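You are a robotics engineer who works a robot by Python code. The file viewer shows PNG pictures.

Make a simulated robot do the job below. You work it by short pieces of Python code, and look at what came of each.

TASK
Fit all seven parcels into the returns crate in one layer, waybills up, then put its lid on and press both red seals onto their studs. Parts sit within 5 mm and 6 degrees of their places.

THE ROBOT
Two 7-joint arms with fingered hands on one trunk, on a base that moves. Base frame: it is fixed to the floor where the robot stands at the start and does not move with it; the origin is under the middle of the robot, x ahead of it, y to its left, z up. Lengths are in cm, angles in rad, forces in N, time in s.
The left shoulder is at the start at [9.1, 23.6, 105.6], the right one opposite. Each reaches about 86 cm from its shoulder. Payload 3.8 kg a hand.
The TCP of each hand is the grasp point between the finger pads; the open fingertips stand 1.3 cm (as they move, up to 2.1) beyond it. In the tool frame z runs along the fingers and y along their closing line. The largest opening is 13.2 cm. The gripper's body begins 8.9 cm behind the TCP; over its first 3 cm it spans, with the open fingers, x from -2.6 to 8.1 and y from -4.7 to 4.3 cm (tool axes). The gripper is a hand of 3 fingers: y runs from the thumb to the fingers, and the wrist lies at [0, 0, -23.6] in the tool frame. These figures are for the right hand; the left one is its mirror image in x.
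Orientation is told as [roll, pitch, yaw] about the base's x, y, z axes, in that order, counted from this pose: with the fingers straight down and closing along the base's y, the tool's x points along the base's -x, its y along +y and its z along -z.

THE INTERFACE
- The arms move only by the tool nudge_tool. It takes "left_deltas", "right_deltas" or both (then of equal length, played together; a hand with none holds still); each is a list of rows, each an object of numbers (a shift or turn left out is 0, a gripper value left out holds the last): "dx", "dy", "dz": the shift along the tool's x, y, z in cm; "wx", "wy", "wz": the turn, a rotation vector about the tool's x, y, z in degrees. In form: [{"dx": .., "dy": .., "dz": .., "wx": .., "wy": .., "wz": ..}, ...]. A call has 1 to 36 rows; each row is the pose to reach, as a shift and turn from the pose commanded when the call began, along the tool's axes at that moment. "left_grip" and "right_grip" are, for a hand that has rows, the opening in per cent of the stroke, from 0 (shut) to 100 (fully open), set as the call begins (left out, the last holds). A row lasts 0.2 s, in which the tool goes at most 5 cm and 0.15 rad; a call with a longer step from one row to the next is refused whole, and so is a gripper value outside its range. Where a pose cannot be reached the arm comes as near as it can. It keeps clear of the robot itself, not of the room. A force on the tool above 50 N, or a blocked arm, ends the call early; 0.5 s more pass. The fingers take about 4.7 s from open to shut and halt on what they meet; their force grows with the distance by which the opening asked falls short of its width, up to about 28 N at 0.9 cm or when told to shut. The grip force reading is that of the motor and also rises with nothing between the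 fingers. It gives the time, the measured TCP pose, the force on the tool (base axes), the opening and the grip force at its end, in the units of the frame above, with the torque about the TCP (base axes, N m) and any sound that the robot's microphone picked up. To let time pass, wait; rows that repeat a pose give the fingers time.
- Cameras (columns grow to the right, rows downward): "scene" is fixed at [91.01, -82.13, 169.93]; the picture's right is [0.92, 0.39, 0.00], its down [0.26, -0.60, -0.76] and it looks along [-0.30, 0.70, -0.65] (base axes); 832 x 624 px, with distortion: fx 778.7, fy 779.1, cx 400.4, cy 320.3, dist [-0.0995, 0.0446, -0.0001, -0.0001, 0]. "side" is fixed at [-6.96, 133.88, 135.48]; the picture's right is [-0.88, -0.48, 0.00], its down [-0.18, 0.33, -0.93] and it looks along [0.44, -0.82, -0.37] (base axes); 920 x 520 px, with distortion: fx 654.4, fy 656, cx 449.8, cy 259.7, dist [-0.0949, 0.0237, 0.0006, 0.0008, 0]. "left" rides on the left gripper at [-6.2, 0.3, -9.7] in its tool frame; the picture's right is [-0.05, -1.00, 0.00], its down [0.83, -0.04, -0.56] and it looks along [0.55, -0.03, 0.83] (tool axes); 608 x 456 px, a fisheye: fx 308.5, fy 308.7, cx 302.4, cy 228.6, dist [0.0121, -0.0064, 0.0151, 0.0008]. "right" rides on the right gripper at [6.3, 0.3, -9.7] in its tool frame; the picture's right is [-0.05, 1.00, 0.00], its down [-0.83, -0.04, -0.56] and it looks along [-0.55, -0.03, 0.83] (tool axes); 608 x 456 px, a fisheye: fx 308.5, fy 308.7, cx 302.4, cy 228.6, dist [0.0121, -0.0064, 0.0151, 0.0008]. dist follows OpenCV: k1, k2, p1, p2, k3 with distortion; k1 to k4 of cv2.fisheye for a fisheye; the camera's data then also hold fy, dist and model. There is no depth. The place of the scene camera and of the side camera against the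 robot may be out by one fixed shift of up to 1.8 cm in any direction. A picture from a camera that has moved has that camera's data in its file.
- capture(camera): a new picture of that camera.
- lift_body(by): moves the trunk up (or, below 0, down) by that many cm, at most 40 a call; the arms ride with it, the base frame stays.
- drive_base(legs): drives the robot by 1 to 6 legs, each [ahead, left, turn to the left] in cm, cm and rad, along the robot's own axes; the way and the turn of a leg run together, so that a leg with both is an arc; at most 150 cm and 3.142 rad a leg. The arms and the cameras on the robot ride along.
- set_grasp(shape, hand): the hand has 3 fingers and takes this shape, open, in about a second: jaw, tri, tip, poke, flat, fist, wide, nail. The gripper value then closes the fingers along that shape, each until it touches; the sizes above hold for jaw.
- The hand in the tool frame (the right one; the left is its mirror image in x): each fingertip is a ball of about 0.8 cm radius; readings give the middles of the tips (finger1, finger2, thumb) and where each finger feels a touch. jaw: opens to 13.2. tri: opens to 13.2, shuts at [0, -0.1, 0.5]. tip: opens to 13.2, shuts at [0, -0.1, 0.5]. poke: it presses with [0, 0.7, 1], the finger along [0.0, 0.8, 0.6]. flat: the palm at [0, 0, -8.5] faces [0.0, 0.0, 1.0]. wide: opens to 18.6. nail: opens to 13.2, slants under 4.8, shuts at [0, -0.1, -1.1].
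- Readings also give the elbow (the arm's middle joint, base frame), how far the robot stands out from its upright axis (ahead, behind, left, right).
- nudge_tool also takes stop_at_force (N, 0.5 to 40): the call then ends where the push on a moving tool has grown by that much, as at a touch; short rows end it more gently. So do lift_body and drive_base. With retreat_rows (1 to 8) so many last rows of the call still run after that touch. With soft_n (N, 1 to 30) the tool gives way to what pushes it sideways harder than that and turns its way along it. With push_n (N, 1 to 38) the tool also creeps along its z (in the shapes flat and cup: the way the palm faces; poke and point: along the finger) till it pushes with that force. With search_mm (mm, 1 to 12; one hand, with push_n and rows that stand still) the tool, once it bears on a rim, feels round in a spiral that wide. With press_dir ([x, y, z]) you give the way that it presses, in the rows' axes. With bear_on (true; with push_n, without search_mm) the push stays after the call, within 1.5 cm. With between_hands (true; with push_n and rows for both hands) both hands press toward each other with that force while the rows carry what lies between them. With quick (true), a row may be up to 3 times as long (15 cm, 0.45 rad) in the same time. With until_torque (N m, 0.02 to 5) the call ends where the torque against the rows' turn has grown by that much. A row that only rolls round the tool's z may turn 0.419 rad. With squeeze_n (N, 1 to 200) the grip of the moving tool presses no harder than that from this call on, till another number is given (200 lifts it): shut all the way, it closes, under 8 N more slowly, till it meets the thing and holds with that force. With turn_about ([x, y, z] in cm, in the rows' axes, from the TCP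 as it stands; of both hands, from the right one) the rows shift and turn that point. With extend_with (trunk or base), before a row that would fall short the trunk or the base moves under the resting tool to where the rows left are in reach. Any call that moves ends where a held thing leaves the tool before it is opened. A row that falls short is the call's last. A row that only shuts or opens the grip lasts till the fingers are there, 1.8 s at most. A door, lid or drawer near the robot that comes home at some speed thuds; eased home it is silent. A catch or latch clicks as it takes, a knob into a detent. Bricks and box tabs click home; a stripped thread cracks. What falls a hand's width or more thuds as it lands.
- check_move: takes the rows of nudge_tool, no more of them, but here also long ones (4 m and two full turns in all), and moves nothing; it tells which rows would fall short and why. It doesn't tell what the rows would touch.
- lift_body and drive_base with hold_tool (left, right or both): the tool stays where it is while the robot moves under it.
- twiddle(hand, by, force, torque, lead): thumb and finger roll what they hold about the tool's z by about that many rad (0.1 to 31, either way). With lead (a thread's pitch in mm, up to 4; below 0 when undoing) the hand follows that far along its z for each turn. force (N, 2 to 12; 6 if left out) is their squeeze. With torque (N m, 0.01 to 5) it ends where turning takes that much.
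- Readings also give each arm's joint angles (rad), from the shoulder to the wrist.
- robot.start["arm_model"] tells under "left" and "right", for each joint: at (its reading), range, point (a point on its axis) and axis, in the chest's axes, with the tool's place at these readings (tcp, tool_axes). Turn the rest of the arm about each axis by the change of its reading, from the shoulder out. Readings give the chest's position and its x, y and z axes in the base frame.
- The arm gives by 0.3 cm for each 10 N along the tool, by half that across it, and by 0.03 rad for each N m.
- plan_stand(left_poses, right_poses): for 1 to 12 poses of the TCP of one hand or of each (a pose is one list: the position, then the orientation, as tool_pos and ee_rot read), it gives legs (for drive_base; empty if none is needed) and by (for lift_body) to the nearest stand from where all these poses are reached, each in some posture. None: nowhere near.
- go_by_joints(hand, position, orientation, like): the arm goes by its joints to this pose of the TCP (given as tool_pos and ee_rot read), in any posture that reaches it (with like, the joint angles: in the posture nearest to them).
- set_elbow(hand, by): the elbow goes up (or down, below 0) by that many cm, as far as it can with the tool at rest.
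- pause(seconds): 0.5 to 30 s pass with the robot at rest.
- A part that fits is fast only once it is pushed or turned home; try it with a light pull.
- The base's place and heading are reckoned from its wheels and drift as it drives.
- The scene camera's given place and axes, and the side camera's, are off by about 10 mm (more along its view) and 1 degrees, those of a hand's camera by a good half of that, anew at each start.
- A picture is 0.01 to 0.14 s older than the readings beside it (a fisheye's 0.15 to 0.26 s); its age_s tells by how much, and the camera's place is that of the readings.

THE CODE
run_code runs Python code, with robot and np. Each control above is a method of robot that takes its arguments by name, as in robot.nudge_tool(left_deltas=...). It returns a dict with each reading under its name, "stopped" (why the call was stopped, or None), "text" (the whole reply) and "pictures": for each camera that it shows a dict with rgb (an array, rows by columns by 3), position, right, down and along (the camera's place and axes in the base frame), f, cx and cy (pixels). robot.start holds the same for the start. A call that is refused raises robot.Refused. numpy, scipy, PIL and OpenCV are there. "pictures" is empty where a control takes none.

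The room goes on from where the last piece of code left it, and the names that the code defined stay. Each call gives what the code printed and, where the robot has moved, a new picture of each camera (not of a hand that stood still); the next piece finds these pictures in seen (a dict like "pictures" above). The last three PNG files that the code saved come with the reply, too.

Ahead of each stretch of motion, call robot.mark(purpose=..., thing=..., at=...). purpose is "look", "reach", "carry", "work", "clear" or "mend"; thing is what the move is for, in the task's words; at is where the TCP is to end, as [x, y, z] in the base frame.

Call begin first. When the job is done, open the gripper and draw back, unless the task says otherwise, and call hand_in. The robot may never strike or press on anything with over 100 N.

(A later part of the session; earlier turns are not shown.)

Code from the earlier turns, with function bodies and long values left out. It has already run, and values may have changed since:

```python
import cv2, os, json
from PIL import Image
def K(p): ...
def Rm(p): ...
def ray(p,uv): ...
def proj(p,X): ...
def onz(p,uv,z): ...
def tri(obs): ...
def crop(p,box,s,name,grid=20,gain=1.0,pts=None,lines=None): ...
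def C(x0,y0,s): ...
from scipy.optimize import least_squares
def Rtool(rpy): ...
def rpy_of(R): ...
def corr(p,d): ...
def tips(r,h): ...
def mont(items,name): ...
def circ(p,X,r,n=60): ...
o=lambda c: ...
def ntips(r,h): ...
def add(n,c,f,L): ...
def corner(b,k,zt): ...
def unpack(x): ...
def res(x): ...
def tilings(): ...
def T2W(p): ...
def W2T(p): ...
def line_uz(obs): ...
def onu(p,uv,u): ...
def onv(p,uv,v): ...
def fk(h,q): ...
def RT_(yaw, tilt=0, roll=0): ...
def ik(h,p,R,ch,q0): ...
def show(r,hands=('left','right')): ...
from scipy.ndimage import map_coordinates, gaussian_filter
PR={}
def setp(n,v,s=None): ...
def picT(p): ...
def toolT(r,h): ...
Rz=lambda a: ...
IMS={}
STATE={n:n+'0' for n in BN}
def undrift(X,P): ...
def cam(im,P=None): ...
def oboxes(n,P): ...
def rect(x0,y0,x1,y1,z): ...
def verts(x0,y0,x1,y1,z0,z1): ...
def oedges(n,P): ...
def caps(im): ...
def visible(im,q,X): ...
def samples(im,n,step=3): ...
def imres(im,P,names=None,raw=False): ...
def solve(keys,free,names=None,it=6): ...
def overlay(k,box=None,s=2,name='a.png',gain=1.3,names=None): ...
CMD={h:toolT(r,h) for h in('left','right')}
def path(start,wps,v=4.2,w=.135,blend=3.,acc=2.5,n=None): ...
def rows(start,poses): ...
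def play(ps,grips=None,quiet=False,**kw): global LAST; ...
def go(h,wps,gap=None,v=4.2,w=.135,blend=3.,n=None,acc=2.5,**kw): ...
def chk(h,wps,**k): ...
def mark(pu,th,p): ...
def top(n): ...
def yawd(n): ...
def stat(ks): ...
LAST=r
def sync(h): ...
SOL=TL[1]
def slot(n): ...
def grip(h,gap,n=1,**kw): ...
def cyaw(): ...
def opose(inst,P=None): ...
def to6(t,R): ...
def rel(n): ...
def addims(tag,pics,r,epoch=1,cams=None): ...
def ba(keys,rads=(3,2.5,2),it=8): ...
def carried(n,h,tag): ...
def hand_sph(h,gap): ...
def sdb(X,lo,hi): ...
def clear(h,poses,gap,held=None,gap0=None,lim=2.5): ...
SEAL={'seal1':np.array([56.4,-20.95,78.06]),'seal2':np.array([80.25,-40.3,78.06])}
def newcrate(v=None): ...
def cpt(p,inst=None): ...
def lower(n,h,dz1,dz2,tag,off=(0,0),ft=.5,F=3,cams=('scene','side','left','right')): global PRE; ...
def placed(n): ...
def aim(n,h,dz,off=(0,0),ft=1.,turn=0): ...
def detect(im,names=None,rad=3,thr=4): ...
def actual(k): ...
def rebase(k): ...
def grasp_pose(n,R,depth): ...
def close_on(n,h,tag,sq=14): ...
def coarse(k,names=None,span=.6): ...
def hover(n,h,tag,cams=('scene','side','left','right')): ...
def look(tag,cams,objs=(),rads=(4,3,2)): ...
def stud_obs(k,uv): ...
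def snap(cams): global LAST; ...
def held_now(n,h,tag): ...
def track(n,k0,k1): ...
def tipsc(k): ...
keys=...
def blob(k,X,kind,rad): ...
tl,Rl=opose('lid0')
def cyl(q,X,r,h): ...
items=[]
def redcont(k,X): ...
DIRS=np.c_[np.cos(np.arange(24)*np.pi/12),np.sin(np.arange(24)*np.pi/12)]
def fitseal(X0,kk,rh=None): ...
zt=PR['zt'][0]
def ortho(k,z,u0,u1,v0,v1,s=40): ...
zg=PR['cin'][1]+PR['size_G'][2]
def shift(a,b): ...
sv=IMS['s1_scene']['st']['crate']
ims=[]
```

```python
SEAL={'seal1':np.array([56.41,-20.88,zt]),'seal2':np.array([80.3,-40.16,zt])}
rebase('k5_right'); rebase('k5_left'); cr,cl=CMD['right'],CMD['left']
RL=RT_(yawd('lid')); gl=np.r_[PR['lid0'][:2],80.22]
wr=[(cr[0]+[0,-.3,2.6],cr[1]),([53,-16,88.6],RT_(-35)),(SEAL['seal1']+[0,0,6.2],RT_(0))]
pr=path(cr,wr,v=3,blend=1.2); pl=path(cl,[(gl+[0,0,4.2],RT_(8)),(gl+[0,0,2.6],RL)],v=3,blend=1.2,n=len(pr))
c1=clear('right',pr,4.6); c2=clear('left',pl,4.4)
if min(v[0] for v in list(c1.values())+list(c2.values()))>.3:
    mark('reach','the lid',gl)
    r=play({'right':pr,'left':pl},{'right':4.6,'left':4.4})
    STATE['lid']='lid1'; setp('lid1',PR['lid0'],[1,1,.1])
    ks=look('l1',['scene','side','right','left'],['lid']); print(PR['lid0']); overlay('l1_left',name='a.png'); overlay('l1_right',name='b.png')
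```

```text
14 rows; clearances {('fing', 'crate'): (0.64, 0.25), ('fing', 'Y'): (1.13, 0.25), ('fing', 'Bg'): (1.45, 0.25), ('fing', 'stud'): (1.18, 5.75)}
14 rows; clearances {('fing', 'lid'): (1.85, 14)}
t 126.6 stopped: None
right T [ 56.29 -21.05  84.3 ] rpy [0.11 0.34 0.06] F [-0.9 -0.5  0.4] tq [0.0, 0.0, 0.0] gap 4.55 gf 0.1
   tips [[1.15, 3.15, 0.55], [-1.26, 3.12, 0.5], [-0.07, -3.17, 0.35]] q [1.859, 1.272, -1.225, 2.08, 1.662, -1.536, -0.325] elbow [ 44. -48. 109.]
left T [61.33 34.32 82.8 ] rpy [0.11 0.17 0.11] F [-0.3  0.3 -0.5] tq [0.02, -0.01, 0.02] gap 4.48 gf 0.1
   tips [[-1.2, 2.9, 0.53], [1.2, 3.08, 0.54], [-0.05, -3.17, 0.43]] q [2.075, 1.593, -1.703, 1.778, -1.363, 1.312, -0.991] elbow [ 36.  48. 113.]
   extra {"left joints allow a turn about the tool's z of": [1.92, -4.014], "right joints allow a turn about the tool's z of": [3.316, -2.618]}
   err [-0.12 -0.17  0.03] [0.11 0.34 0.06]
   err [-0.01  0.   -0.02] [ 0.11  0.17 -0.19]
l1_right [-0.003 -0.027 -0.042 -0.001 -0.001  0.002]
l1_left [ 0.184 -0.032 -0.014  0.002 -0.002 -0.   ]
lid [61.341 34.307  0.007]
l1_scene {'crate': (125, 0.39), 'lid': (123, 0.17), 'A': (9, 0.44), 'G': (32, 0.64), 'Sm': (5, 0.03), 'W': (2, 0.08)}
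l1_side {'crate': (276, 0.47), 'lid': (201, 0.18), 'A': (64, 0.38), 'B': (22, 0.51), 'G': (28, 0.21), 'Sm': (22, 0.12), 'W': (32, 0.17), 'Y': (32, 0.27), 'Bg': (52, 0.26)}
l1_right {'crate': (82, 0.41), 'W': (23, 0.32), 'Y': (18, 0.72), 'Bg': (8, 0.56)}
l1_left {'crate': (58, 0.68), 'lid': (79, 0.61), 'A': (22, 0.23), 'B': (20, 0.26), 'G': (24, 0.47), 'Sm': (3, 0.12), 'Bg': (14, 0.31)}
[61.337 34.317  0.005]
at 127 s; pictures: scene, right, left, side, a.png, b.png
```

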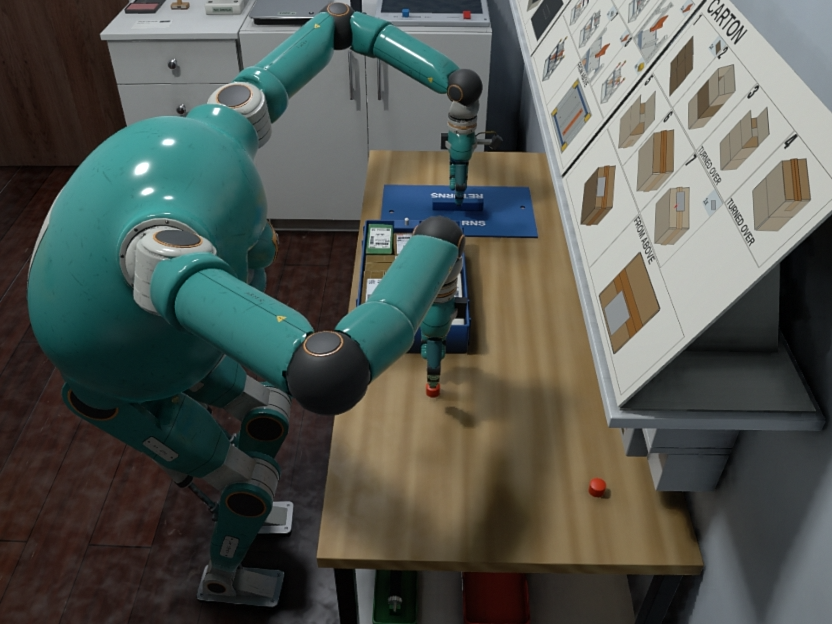

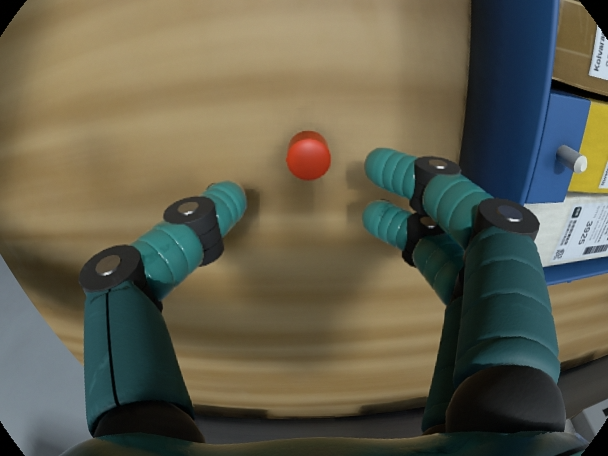

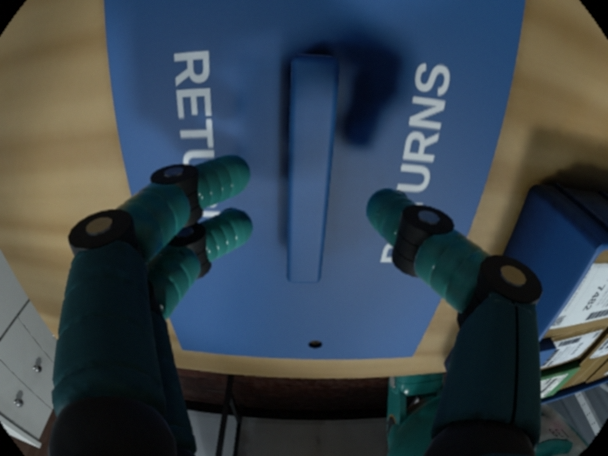

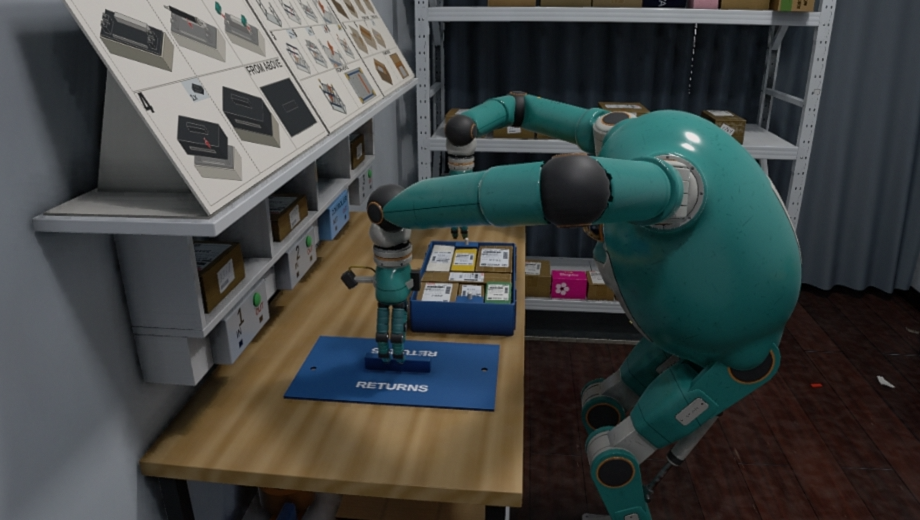

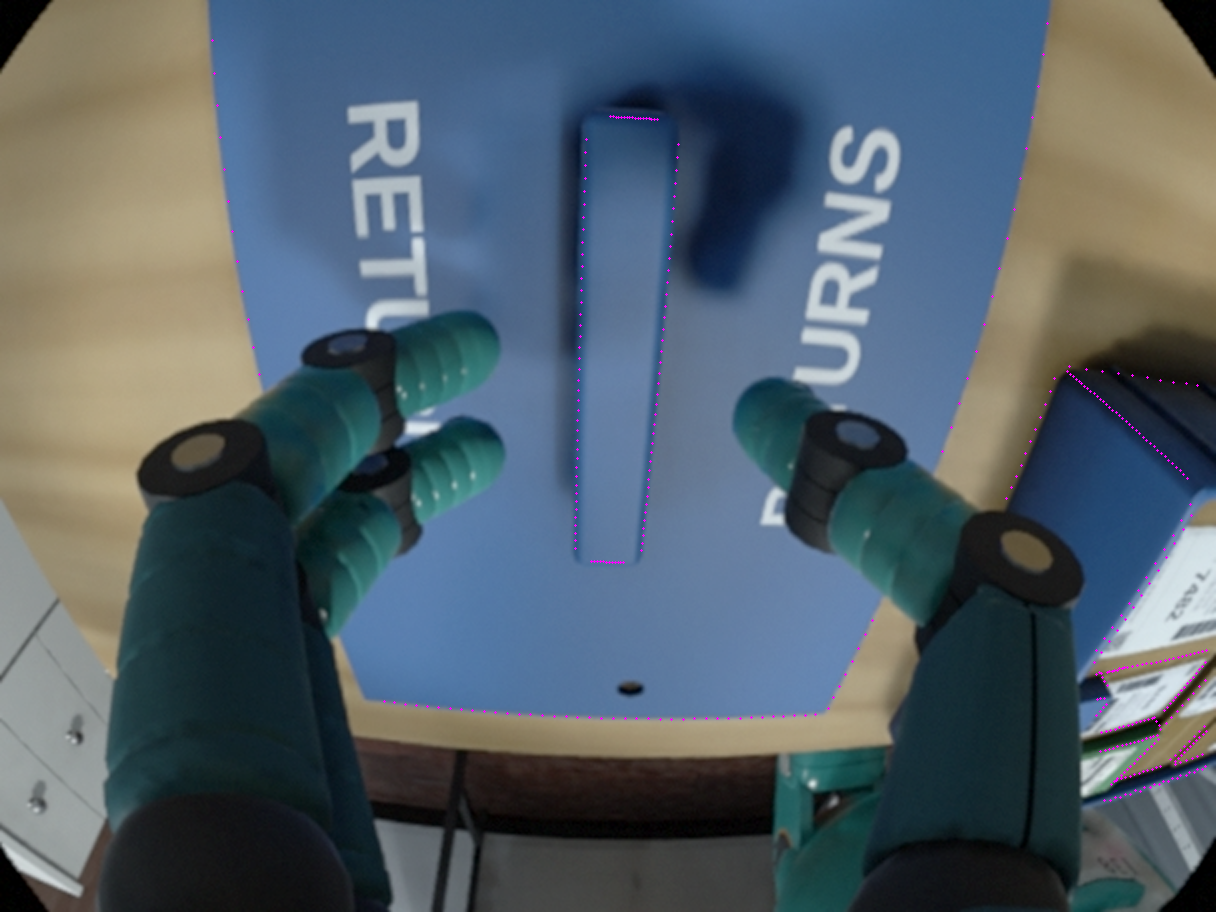

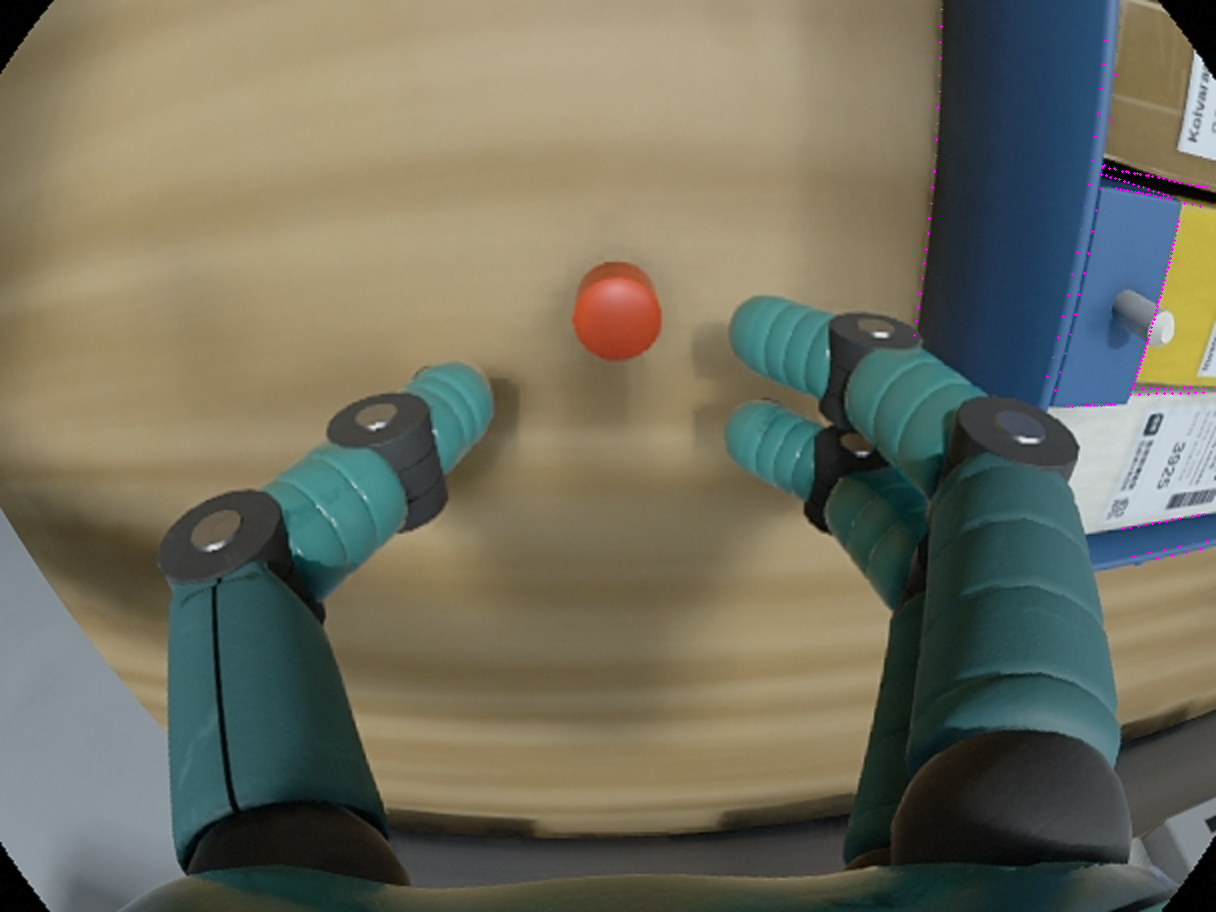

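```python
def slot(n):
    t,R=opose(STATE['crate'])
    if n=='lid': return t+[0,0,PR['size_crate'][2]]
    i,j,a,b=SOL[n]; return t+R@[(i+a/2-3.5)*2.6,(j+b/2-6)*2.6,PR['cin'][1]]
rebase('l1_left'); RL=RT_(yawd('lid')); gl=np.r_[PR['lid1'][:2]+[0,.05],80.27]
p=path(CMD['left'],[(gl,RL)],v=1.5); clear('left',p,4.4); r=play({'left':p},quiet=True)
r=grip('left',0,squeeze_n=20,quiet=True)
if r['left_finger_force']<16: r=grip('left',0,quiet=True)
show(r,['left'])
STATE['lid']='lid2'; setp('lid2',PR['lid1'],[.3,.3,.03])
ks=look('l2',['scene','side','left'],['lid']); rebase('l2_left')
g=CMD['left'][0]; hv=aim('lid','left',2.1,turn=1); PRE=(toolT(LAST,'left'),opose('lid2'))
p=path(CMD['left'],[(g+[-.3,0,3],RL),([58.5,32.5,90.6],RT_(3)),([56.5,16,90.8],RT_(75)),(hv[0]+[.3,1,1.9],hv[1]),hv],v=3.2,w=.125,blend=1.5)
c=clear('left',p,1.5,'lid'); t_=robot.check_move(left_deltas=rows(CMD['left'],p))['text']; print(t_)
def lidlook(tag,cams=('scene','side','right','left'),free=()):
    pics,_=snap(list(cams)); carried('lid','left',tag); addims(tag,pics,LAST); ks=[tag+'_'+c for c in cams]
    for rad in(5,4,3,2):
        for k in ks: detect(IMS[k],rad=rad)
        solve(ks,[STATE['lid']]+['img_'+k for k in ks if 'img_'+k in PR]+list(free),it=8)
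    print({k:PR['img_'+k] for k in ks if 'img_'+k in PR}); stat(ks); return ks,rel('lid')
if 1.0<r['left_finger_gap']<1.9 and min(v[0] for k,v in c.items() if k[1]!='table')>.45 and 'every row' in t_:
    mark('carry','the lid',hv[0]-[0,0,2.1])
    r=play({'left':p})
    ks,v=lidlook('l3'); overlay('l3_left',name='a.png'); overlay('l3_right',name='b.png'); overlay('l3_side',(390,210,540,340),7,name='c.png',gain=1.6)
```

```text
4 rows; clearances {('fing', 'lid'): (0.46, 4), ('fing', 'table'): (0.88, 4)}
t 130.0 stopped: None
left T [61.07 34.49 80.3 ] rpy [-0.4   0.23  0.06] F [0.9 0.1 1. ] tq [0.01, 0.02, 0.02] gap 1.54 gf 19.7
   tips [[-1.27, 1.32, 0.48], [1.19, 1.31, 0.52], [-0.09, -1.66, 0.33]] q [2.023, 1.587, -1.714, 1.782, -1.382, 1.251, -0.99] elbow [ 36.  48. 113.]
   extra {'left_mean force': [0.09, 0.18, 0.03], 'left_touch': [[-1.23, 0.77, 0.47], [1.26, 0.74, 0.52], [0.03, -1.1, 0.29]], 'right_mean force': [0.11, -0.08, 0.07], "left joints allow a turn about the tool's z of": [1.92, -4.014]}
l2_left [-0.031 -0.095 -0.054 -0.    -0.001  0.006]
lid [61.352 34.32   0.003]
l2_scene {'crate': (125, 0.39), 'lid': (119, 0.18), 'A': (9, 0.44), 'G': (32, 0.65), 'Sm': (4, 0.03), 'W': (2, 0.09)}
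l2_side {'crate': (207, 0.51), 'lid': (200, 0.16), 'A': (63, 0.38), 'B': (21, 0.49), 'G': (28, 0.21), 'Sm': (22, 0.12), 'W': (21, 0.12), 'Y': (32, 0.27), 'Bg': (52, 0.26)}
l2_left {'crate': (71, 0.99), 'lid': (55, 0.3), 'A': (14, 0.18), 'B': (11, 0.94), 'G': (26, 0.56), 'Sm': (1, 1.01), 'Bg': (4, 0.95)}
19 rows; clearances {('fing', 'table'): (1.16, 0.25), ('held', 'table'): (0.32, 0.25), ('held', 'stud'): (1.83, 18.75), ('held', 'crate'): (2.15, 19)}
every row is in reach
left fingertips at the last pose, as now bent (base frame): [[45.6, 23.6, 88.5], [46.6, 21.4, 88.5], [48.8, 23.6, 88.7]]
t 134.9 stopped: None
left T [52.55  4.08 88.75] rpy [-0.29  0.23 91.27] F [ 0.1 -0.  -3.5] tq [0.01, 0.01, 0.01] gap 1.54 gf 19.8
   tips [[-1.27, 1.32, 0.48], [1.19, 1.31, 0.52], [0.03, -1.58, 0.33]] q [2.41, 1.014, -1.665, 2.079, -1.25, 1.293, 1.506] elbow [ 47.  32. 119.]
   extra {'left_touch': [[-1.27, 0.78, 0.51], [1.22, 0.82, 0.52], [0.0, -0.99, 0.25]], "left joints allow a turn about the tool's z of": [4.538, -1.745]}
   err [ 0.23  0.02 -0.11] [-0.06  0.12 -0.03]
lid bottom from slot [ 0.31 -0.    1.95] tilt [-0.    0.11] yaw 0.3
{'l3_right': array([ 0.096, -0.101, -0.07 , -0.   ,  0.   , -0.001]), 'l3_left': array([ 0.022,  0.059,  0.008,  0.001,  0.001, -0.002])}
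l3_scene {'crate': (29, 0.31), 'lid': (66, 0.16)}
l3_side {'crate': (141, 0.5), 'lid': (157, 0.34), 'A': (3, 0.23), 'G': (5, 0.79), 'Sm': (2, 0.27)}
l3_right {'crate': (22, 1.97), 'lid': (13, 0.16)}
l3_left {'lid': (83, 0.32)}
lid bottom from slot [ 0.26 -0.08  1.96] tilt [-0.11 -0.52] yaw 0.05
at 135 s; pictures: scene, left, side, a.png, b.png, c.png
```

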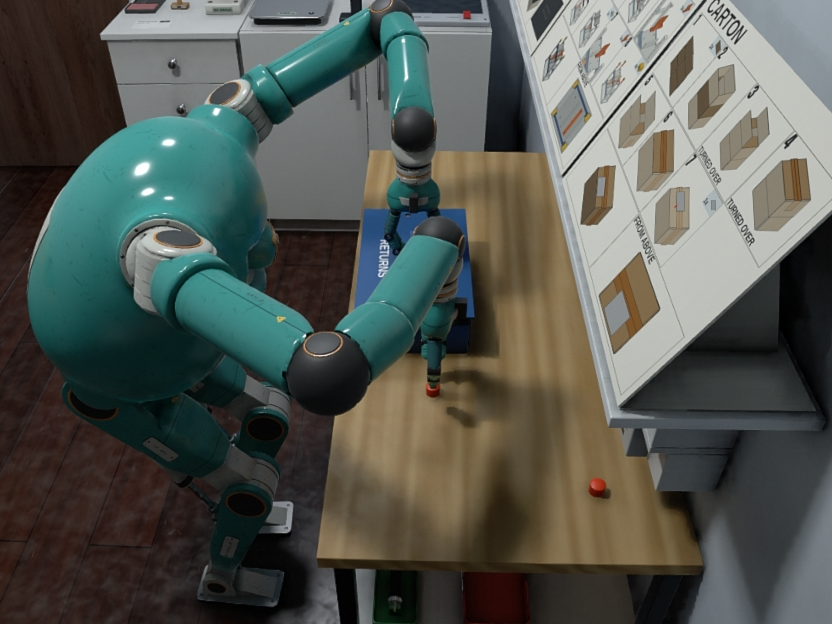

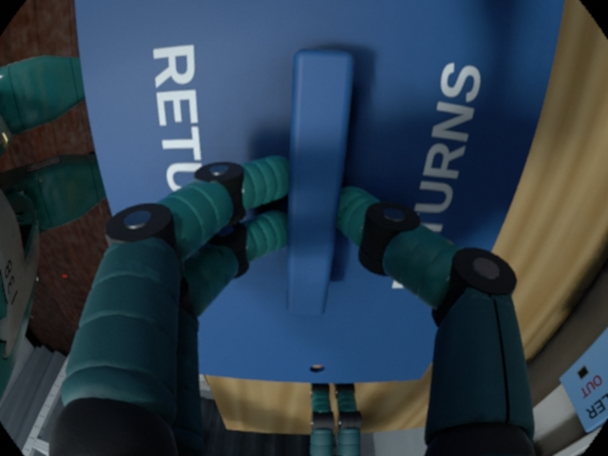

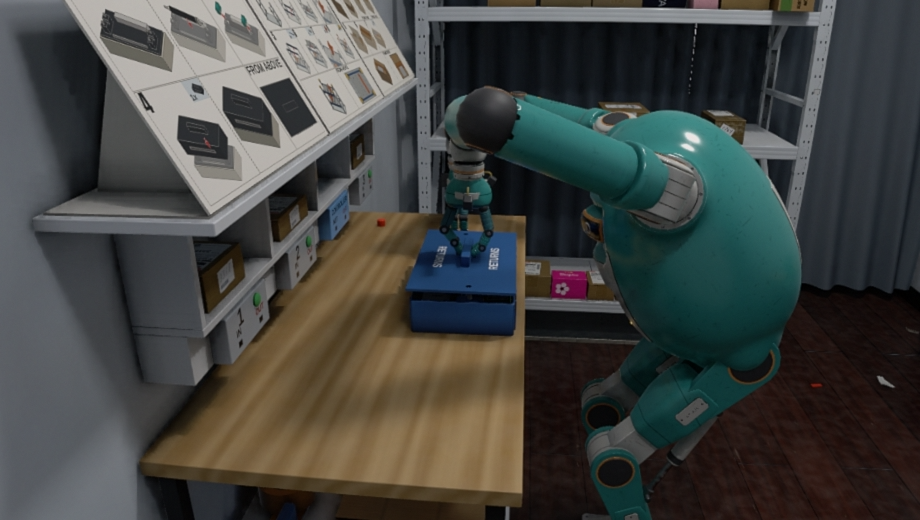

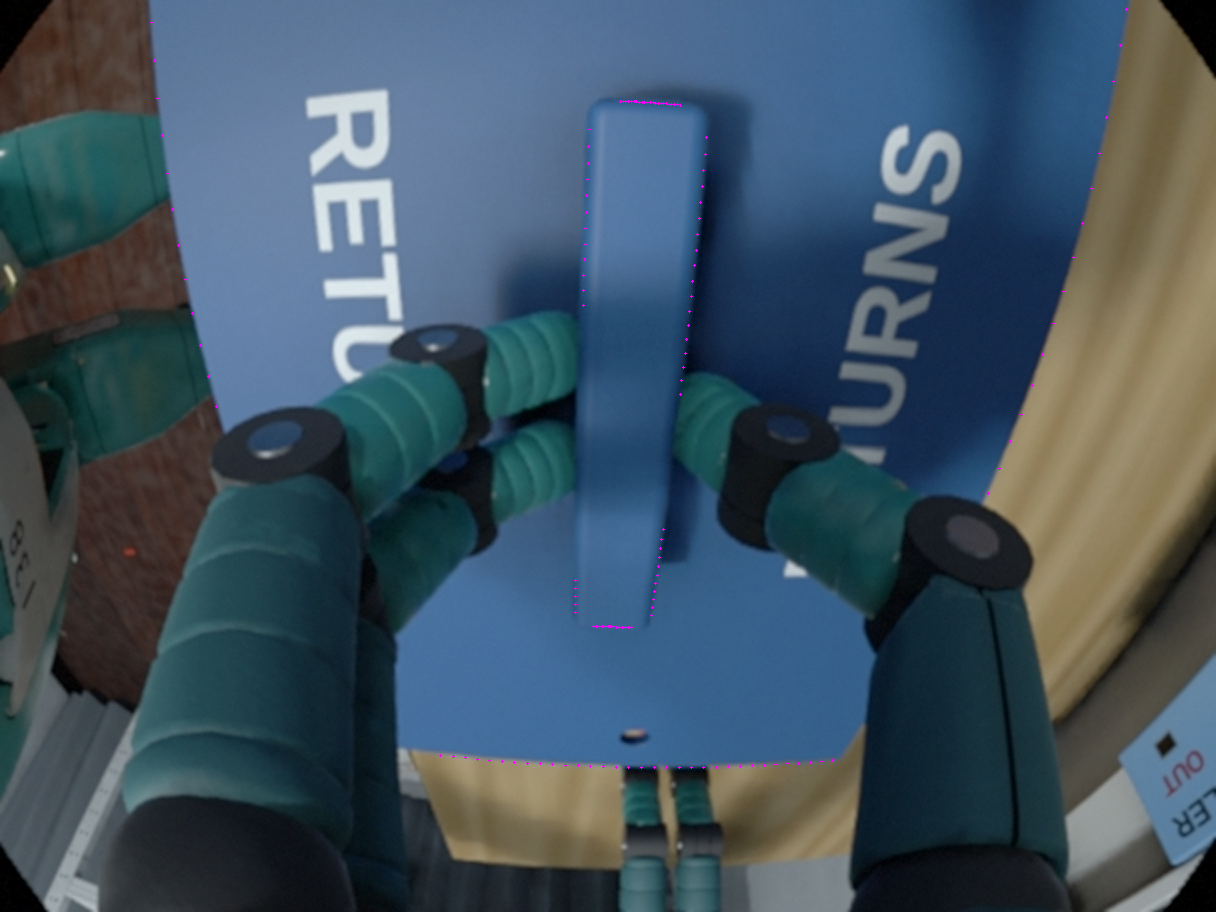

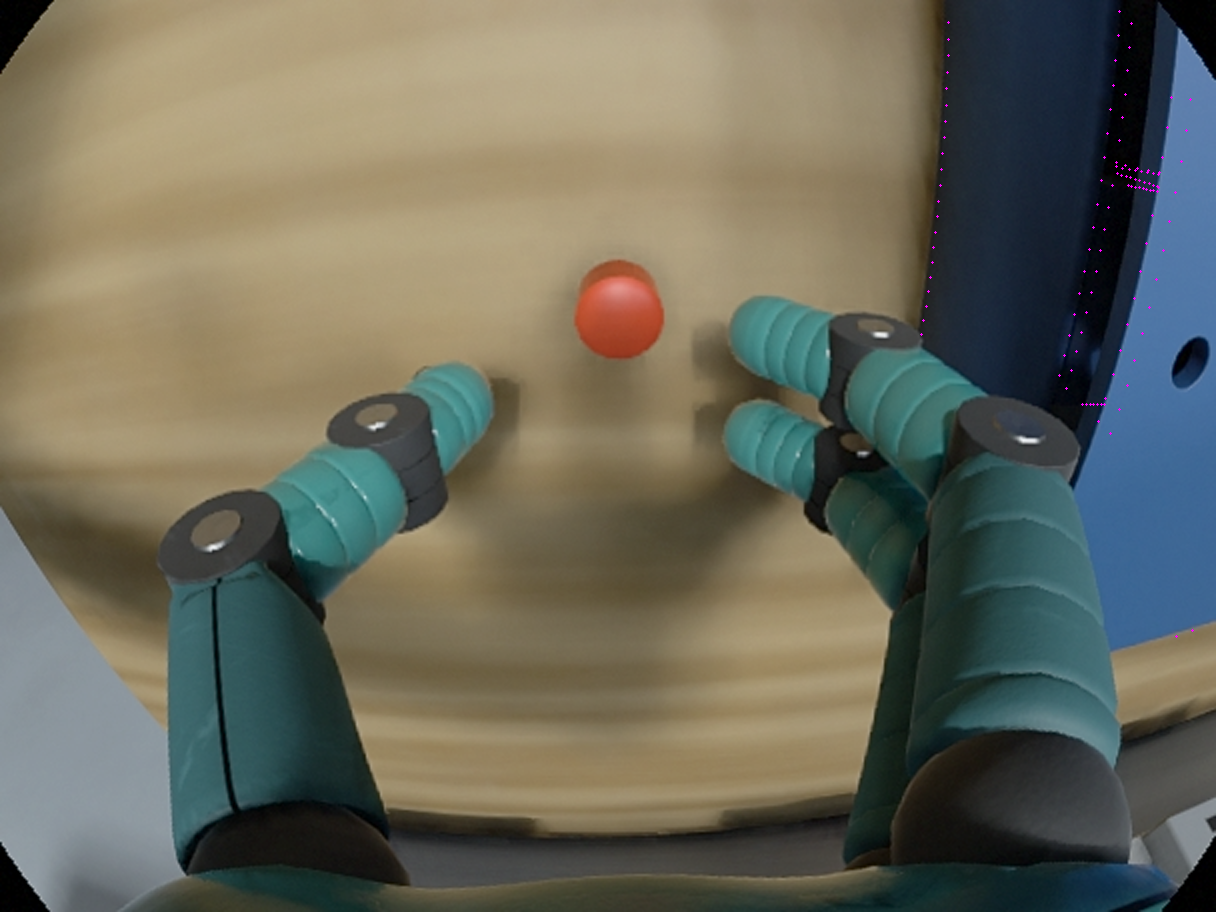

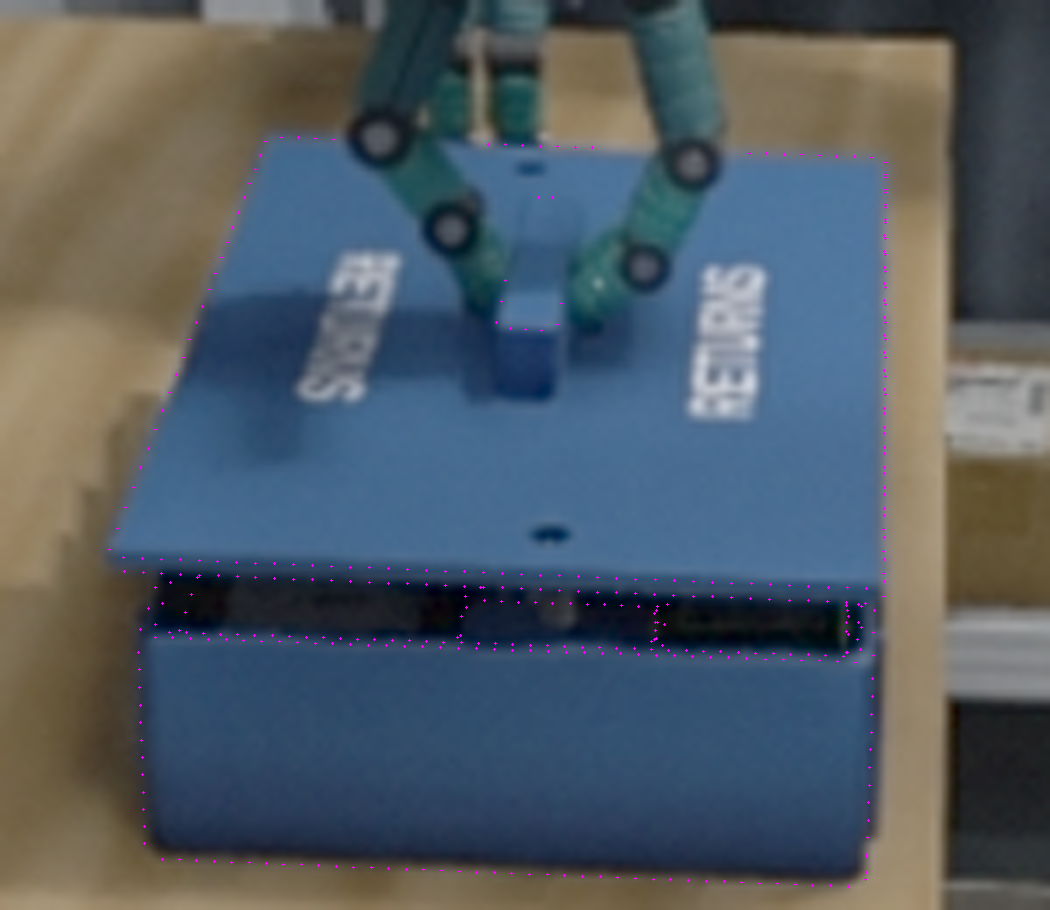

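```python
w1=aim('lid','left',1.6,off=(0.04,0)); w2=aim('lid','left',0)
print(w1[0],w2[0],CMD['left'][0])
mark('carry','lid',w2[0])
ps=path(CMD['left'],[w1],n=2)
r=play({'left':ps},stop_at_force=3)
ks,_=lidlook('l4')
overlay('l4_right',None,2,'a.png'); overlay('l4_left',None,2,'b.png')
```

```text
[52.123  4.128 88.496] [52.083  4.128 86.896] [52.321  4.057 88.856]
t 136.4 stopped: None
left T [52.31  4.09 88.54] rpy [ 0.06  0.11 91.27] F [ 0.2 -0.3 -2.5] tq [0.01, -0.01, 0.0] gap 1.54 gf 19.9
   tips [[-1.27, 1.32, 0.48], [1.19, 1.31, 0.52], [0.03, -1.58, 0.33]] q [2.405, 1.012, -1.667, 2.082, -1.25, 1.295, 1.508] elbow [ 47.  33. 119.]
   extra {'left_touch': [[-1.17, 0.83, 0.43], [1.23, 0.89, 0.52], [0.01, -1.05, 0.32]], "left joints allow a turn about the tool's z of": [4.538, -1.571]}
   err [ 0.19 -0.04  0.04] [-0.05 -0.06  0.02]
lid bottom from slot [ 0.07 -0.01  1.75] tilt [0.11 0.34] yaw 0.3
{'l4_right': array([-0.077, -0.039, -0.154, -0.001,  0.001, -0.   ]), 'l4_left': array([ 0.122,  0.066, -0.002,  0.002,  0.001, -0.001])}
l4_scene {'crate': (28, 0.35), 'lid': (64, 0.19)}
l4_side {'crate': (142, 0.53), 'lid': (158, 0.22), 'A': (3, 1.82), 'G': (4, 2.15), 'Sm': (2, 0.27)}
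l4_right {'crate': (26, 2.23), 'lid': (14, 0.08)}
l4_left {'lid': (83, 0.34)}
lid bottom from slot [ 0.09 -0.02  1.73] tilt [ 0.15 -0.27] yaw 0.04
at 137 s; pictures: scene, side, a.png, b.png
```

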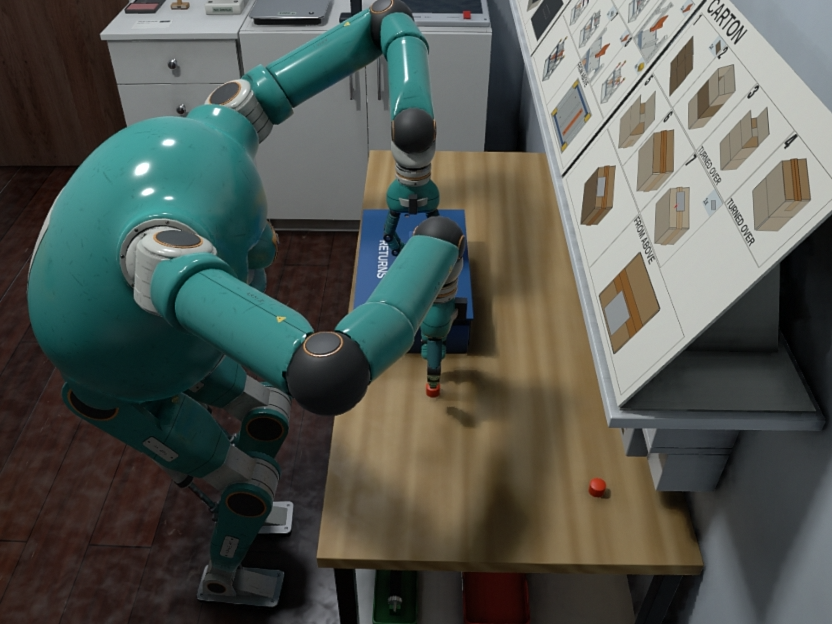

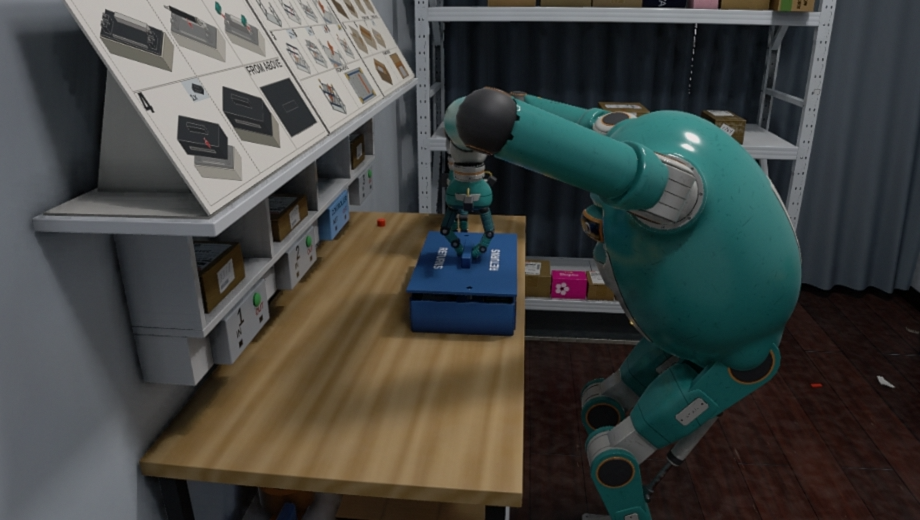

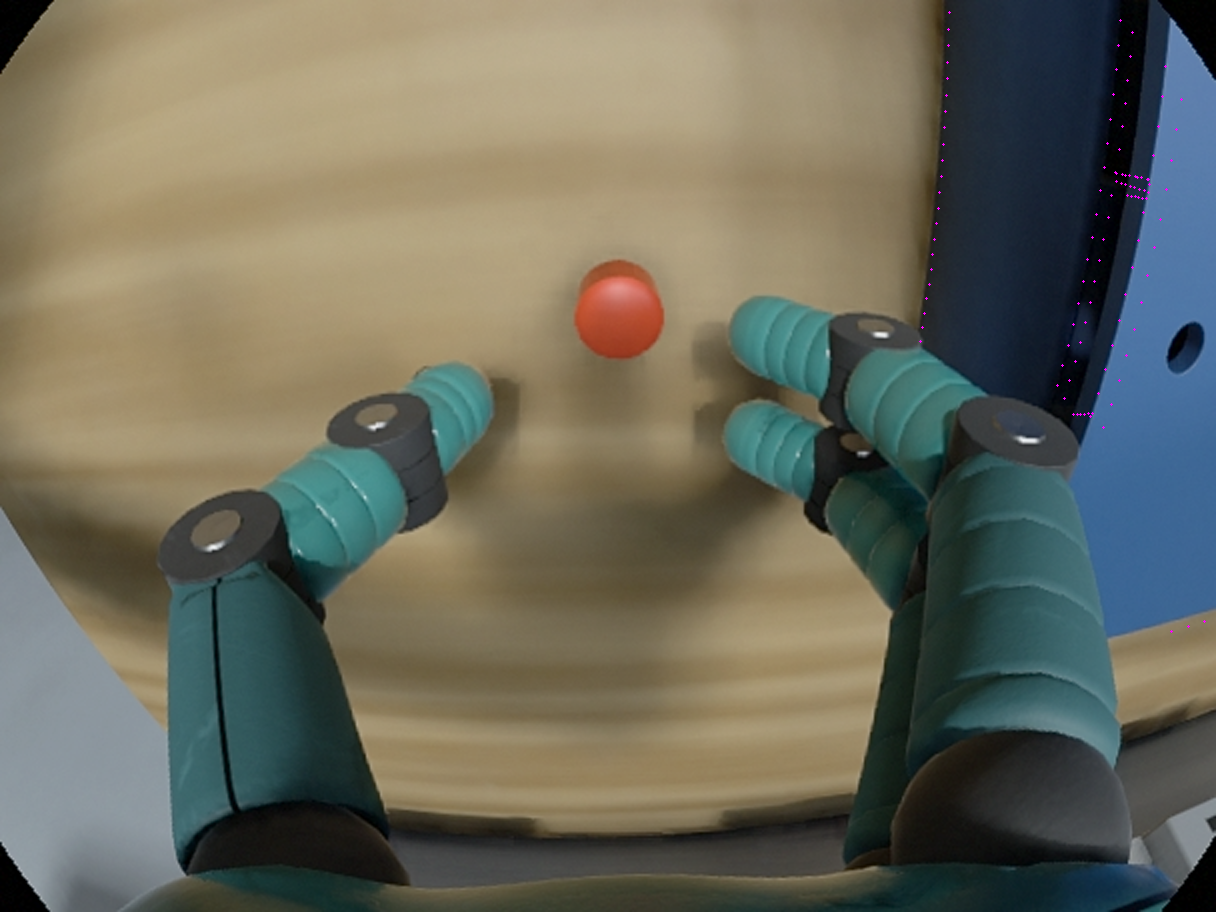

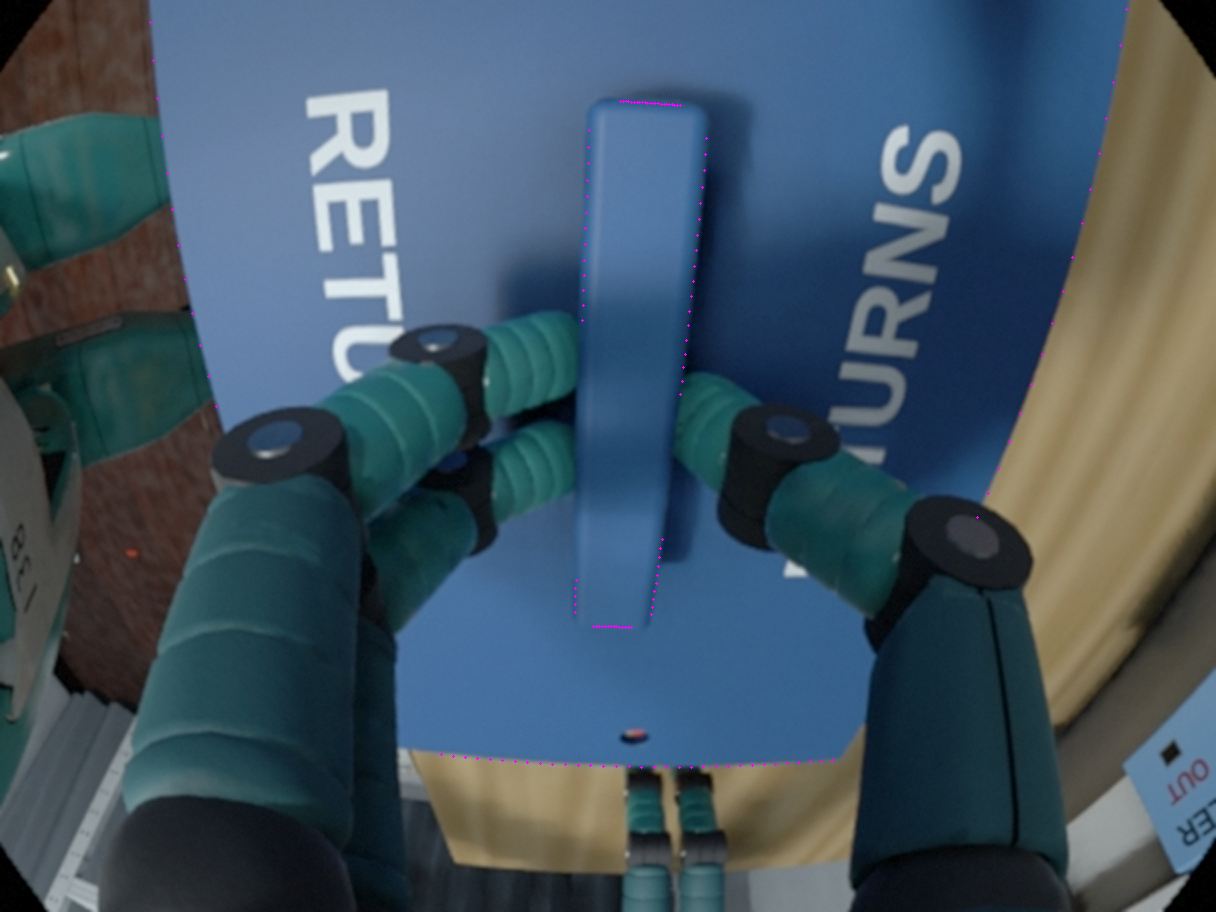

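```python
t,R=CMD['left']
tg=(t+[-0.03,0,-1.95],R)
ps=path(CMD['left'],[tg],n=7,acc=1.5)
r=play({'left':ps},stop_at_force=4)
print(r['text'][:600])
ks,_=lidlook('l5')
overlay('l5_right',(450,40,608,260),5,'a.png'); crop(IMS['l5_left']['p'],(270,330,370,400),8,'b.png',grid=0); crop(IMS['l5_side']['p'],(400,225,530,340),8,'c.png',grid=0)
```

```text
t 139.0 stopped: stopped in row 7 (left hand): the force on the tool changed by as much as was asked; the commanded pose now lies on the row's line, as far along as the tool got
left T [52.26  4.22 87.01] rpy [ 0.06  0.11 91.27] F [ 0.3 -0.1 -2.3] tq [0.0, 0.01, -0.01] gap 1.51 gf 19.8
   tips [[-1.27, 1.32, 0.48], [1.19, 1.31, 0.52], [0.03, -1.58, 0.33]] q [2.377, 1.004, -1.681, 2.091, -1.288, 1.271, 1.522] elbow [ 48.  32. 118.]
   extra {'left_touch': [[-1.18, 0.81, 0.46], [1.07, 0.86, 0.47], [0.08, -0.96, 0.35]], "left joints allow a turn about the tool's z of": [4.538, -1.745], 'stopped in row 7 (left hand)': "the force on the tool changed by as much as was asked; the commanded pose now lies on the row's line, as far along as the tool got"}
   err [0.17 0.1  0.46] [-0.05 -0.06  0.02]
time_s: 139.0
left_tool_pos: [47.06, 23.12, 87.01]
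left_ee_rot: [0.001, 0.002, 1.969]
left_ft_force: [0.3, 0.0, -2.3]
left_wrist_torque: [0.0, 0.01, -0.01]
left_finger_gap: 1.51
left_finger_force: 19.8
left_shape: jaw
left_fingertips: [[-1.27, 1.32, 0.48], [1.19, 1.31, 0.52], [0.03, -1.58, 0.33]]
left_touch: [[-1.18, 0.81, 0.46], [1.07, 0.86, 0.47], [0.08, -0.96, 0.35]]
left_joint angles: [2.377, 1.004, -1.681, 2.091, -1.288, 1.271, 1.522]
left_elbow: [32.49, 47.61, 118.49]
right_tool_pos: [60.12, 1.04, 84.3]
right_ee_rot: [-0.001, 0.007, 0.373]
right_ft_force: [-0.1, 0.6, -0.3]
right_wrist_to
lid bottom from slot [0.03 0.14 0.2 ] tilt [0.11 0.46] yaw 0.3
{'l5_right': array([ 0.001, -0.041, -0.047, -0.   ,  0.   , -0.   ]), 'l5_left': array([ 0.003,  0.018,  0.075,  0.003,  0.   , -0.001])}
l5_scene {'crate': (20, 0.29), 'lid': (58, 0.17)}
l5_side {'crate': (56, 0.46), 'lid': (140, 0.22)}
l5_right {'crate': (22, 1.11), 'lid': (16, 0.1)}
l5_left {'lid': (83, 0.38)}
lid bottom from slot [0.07 0.09 0.12] tilt [-0.16  0.06] yaw 0.34
at 140 s; pictures: scene, left, side, a.png, b.png, c.png
```

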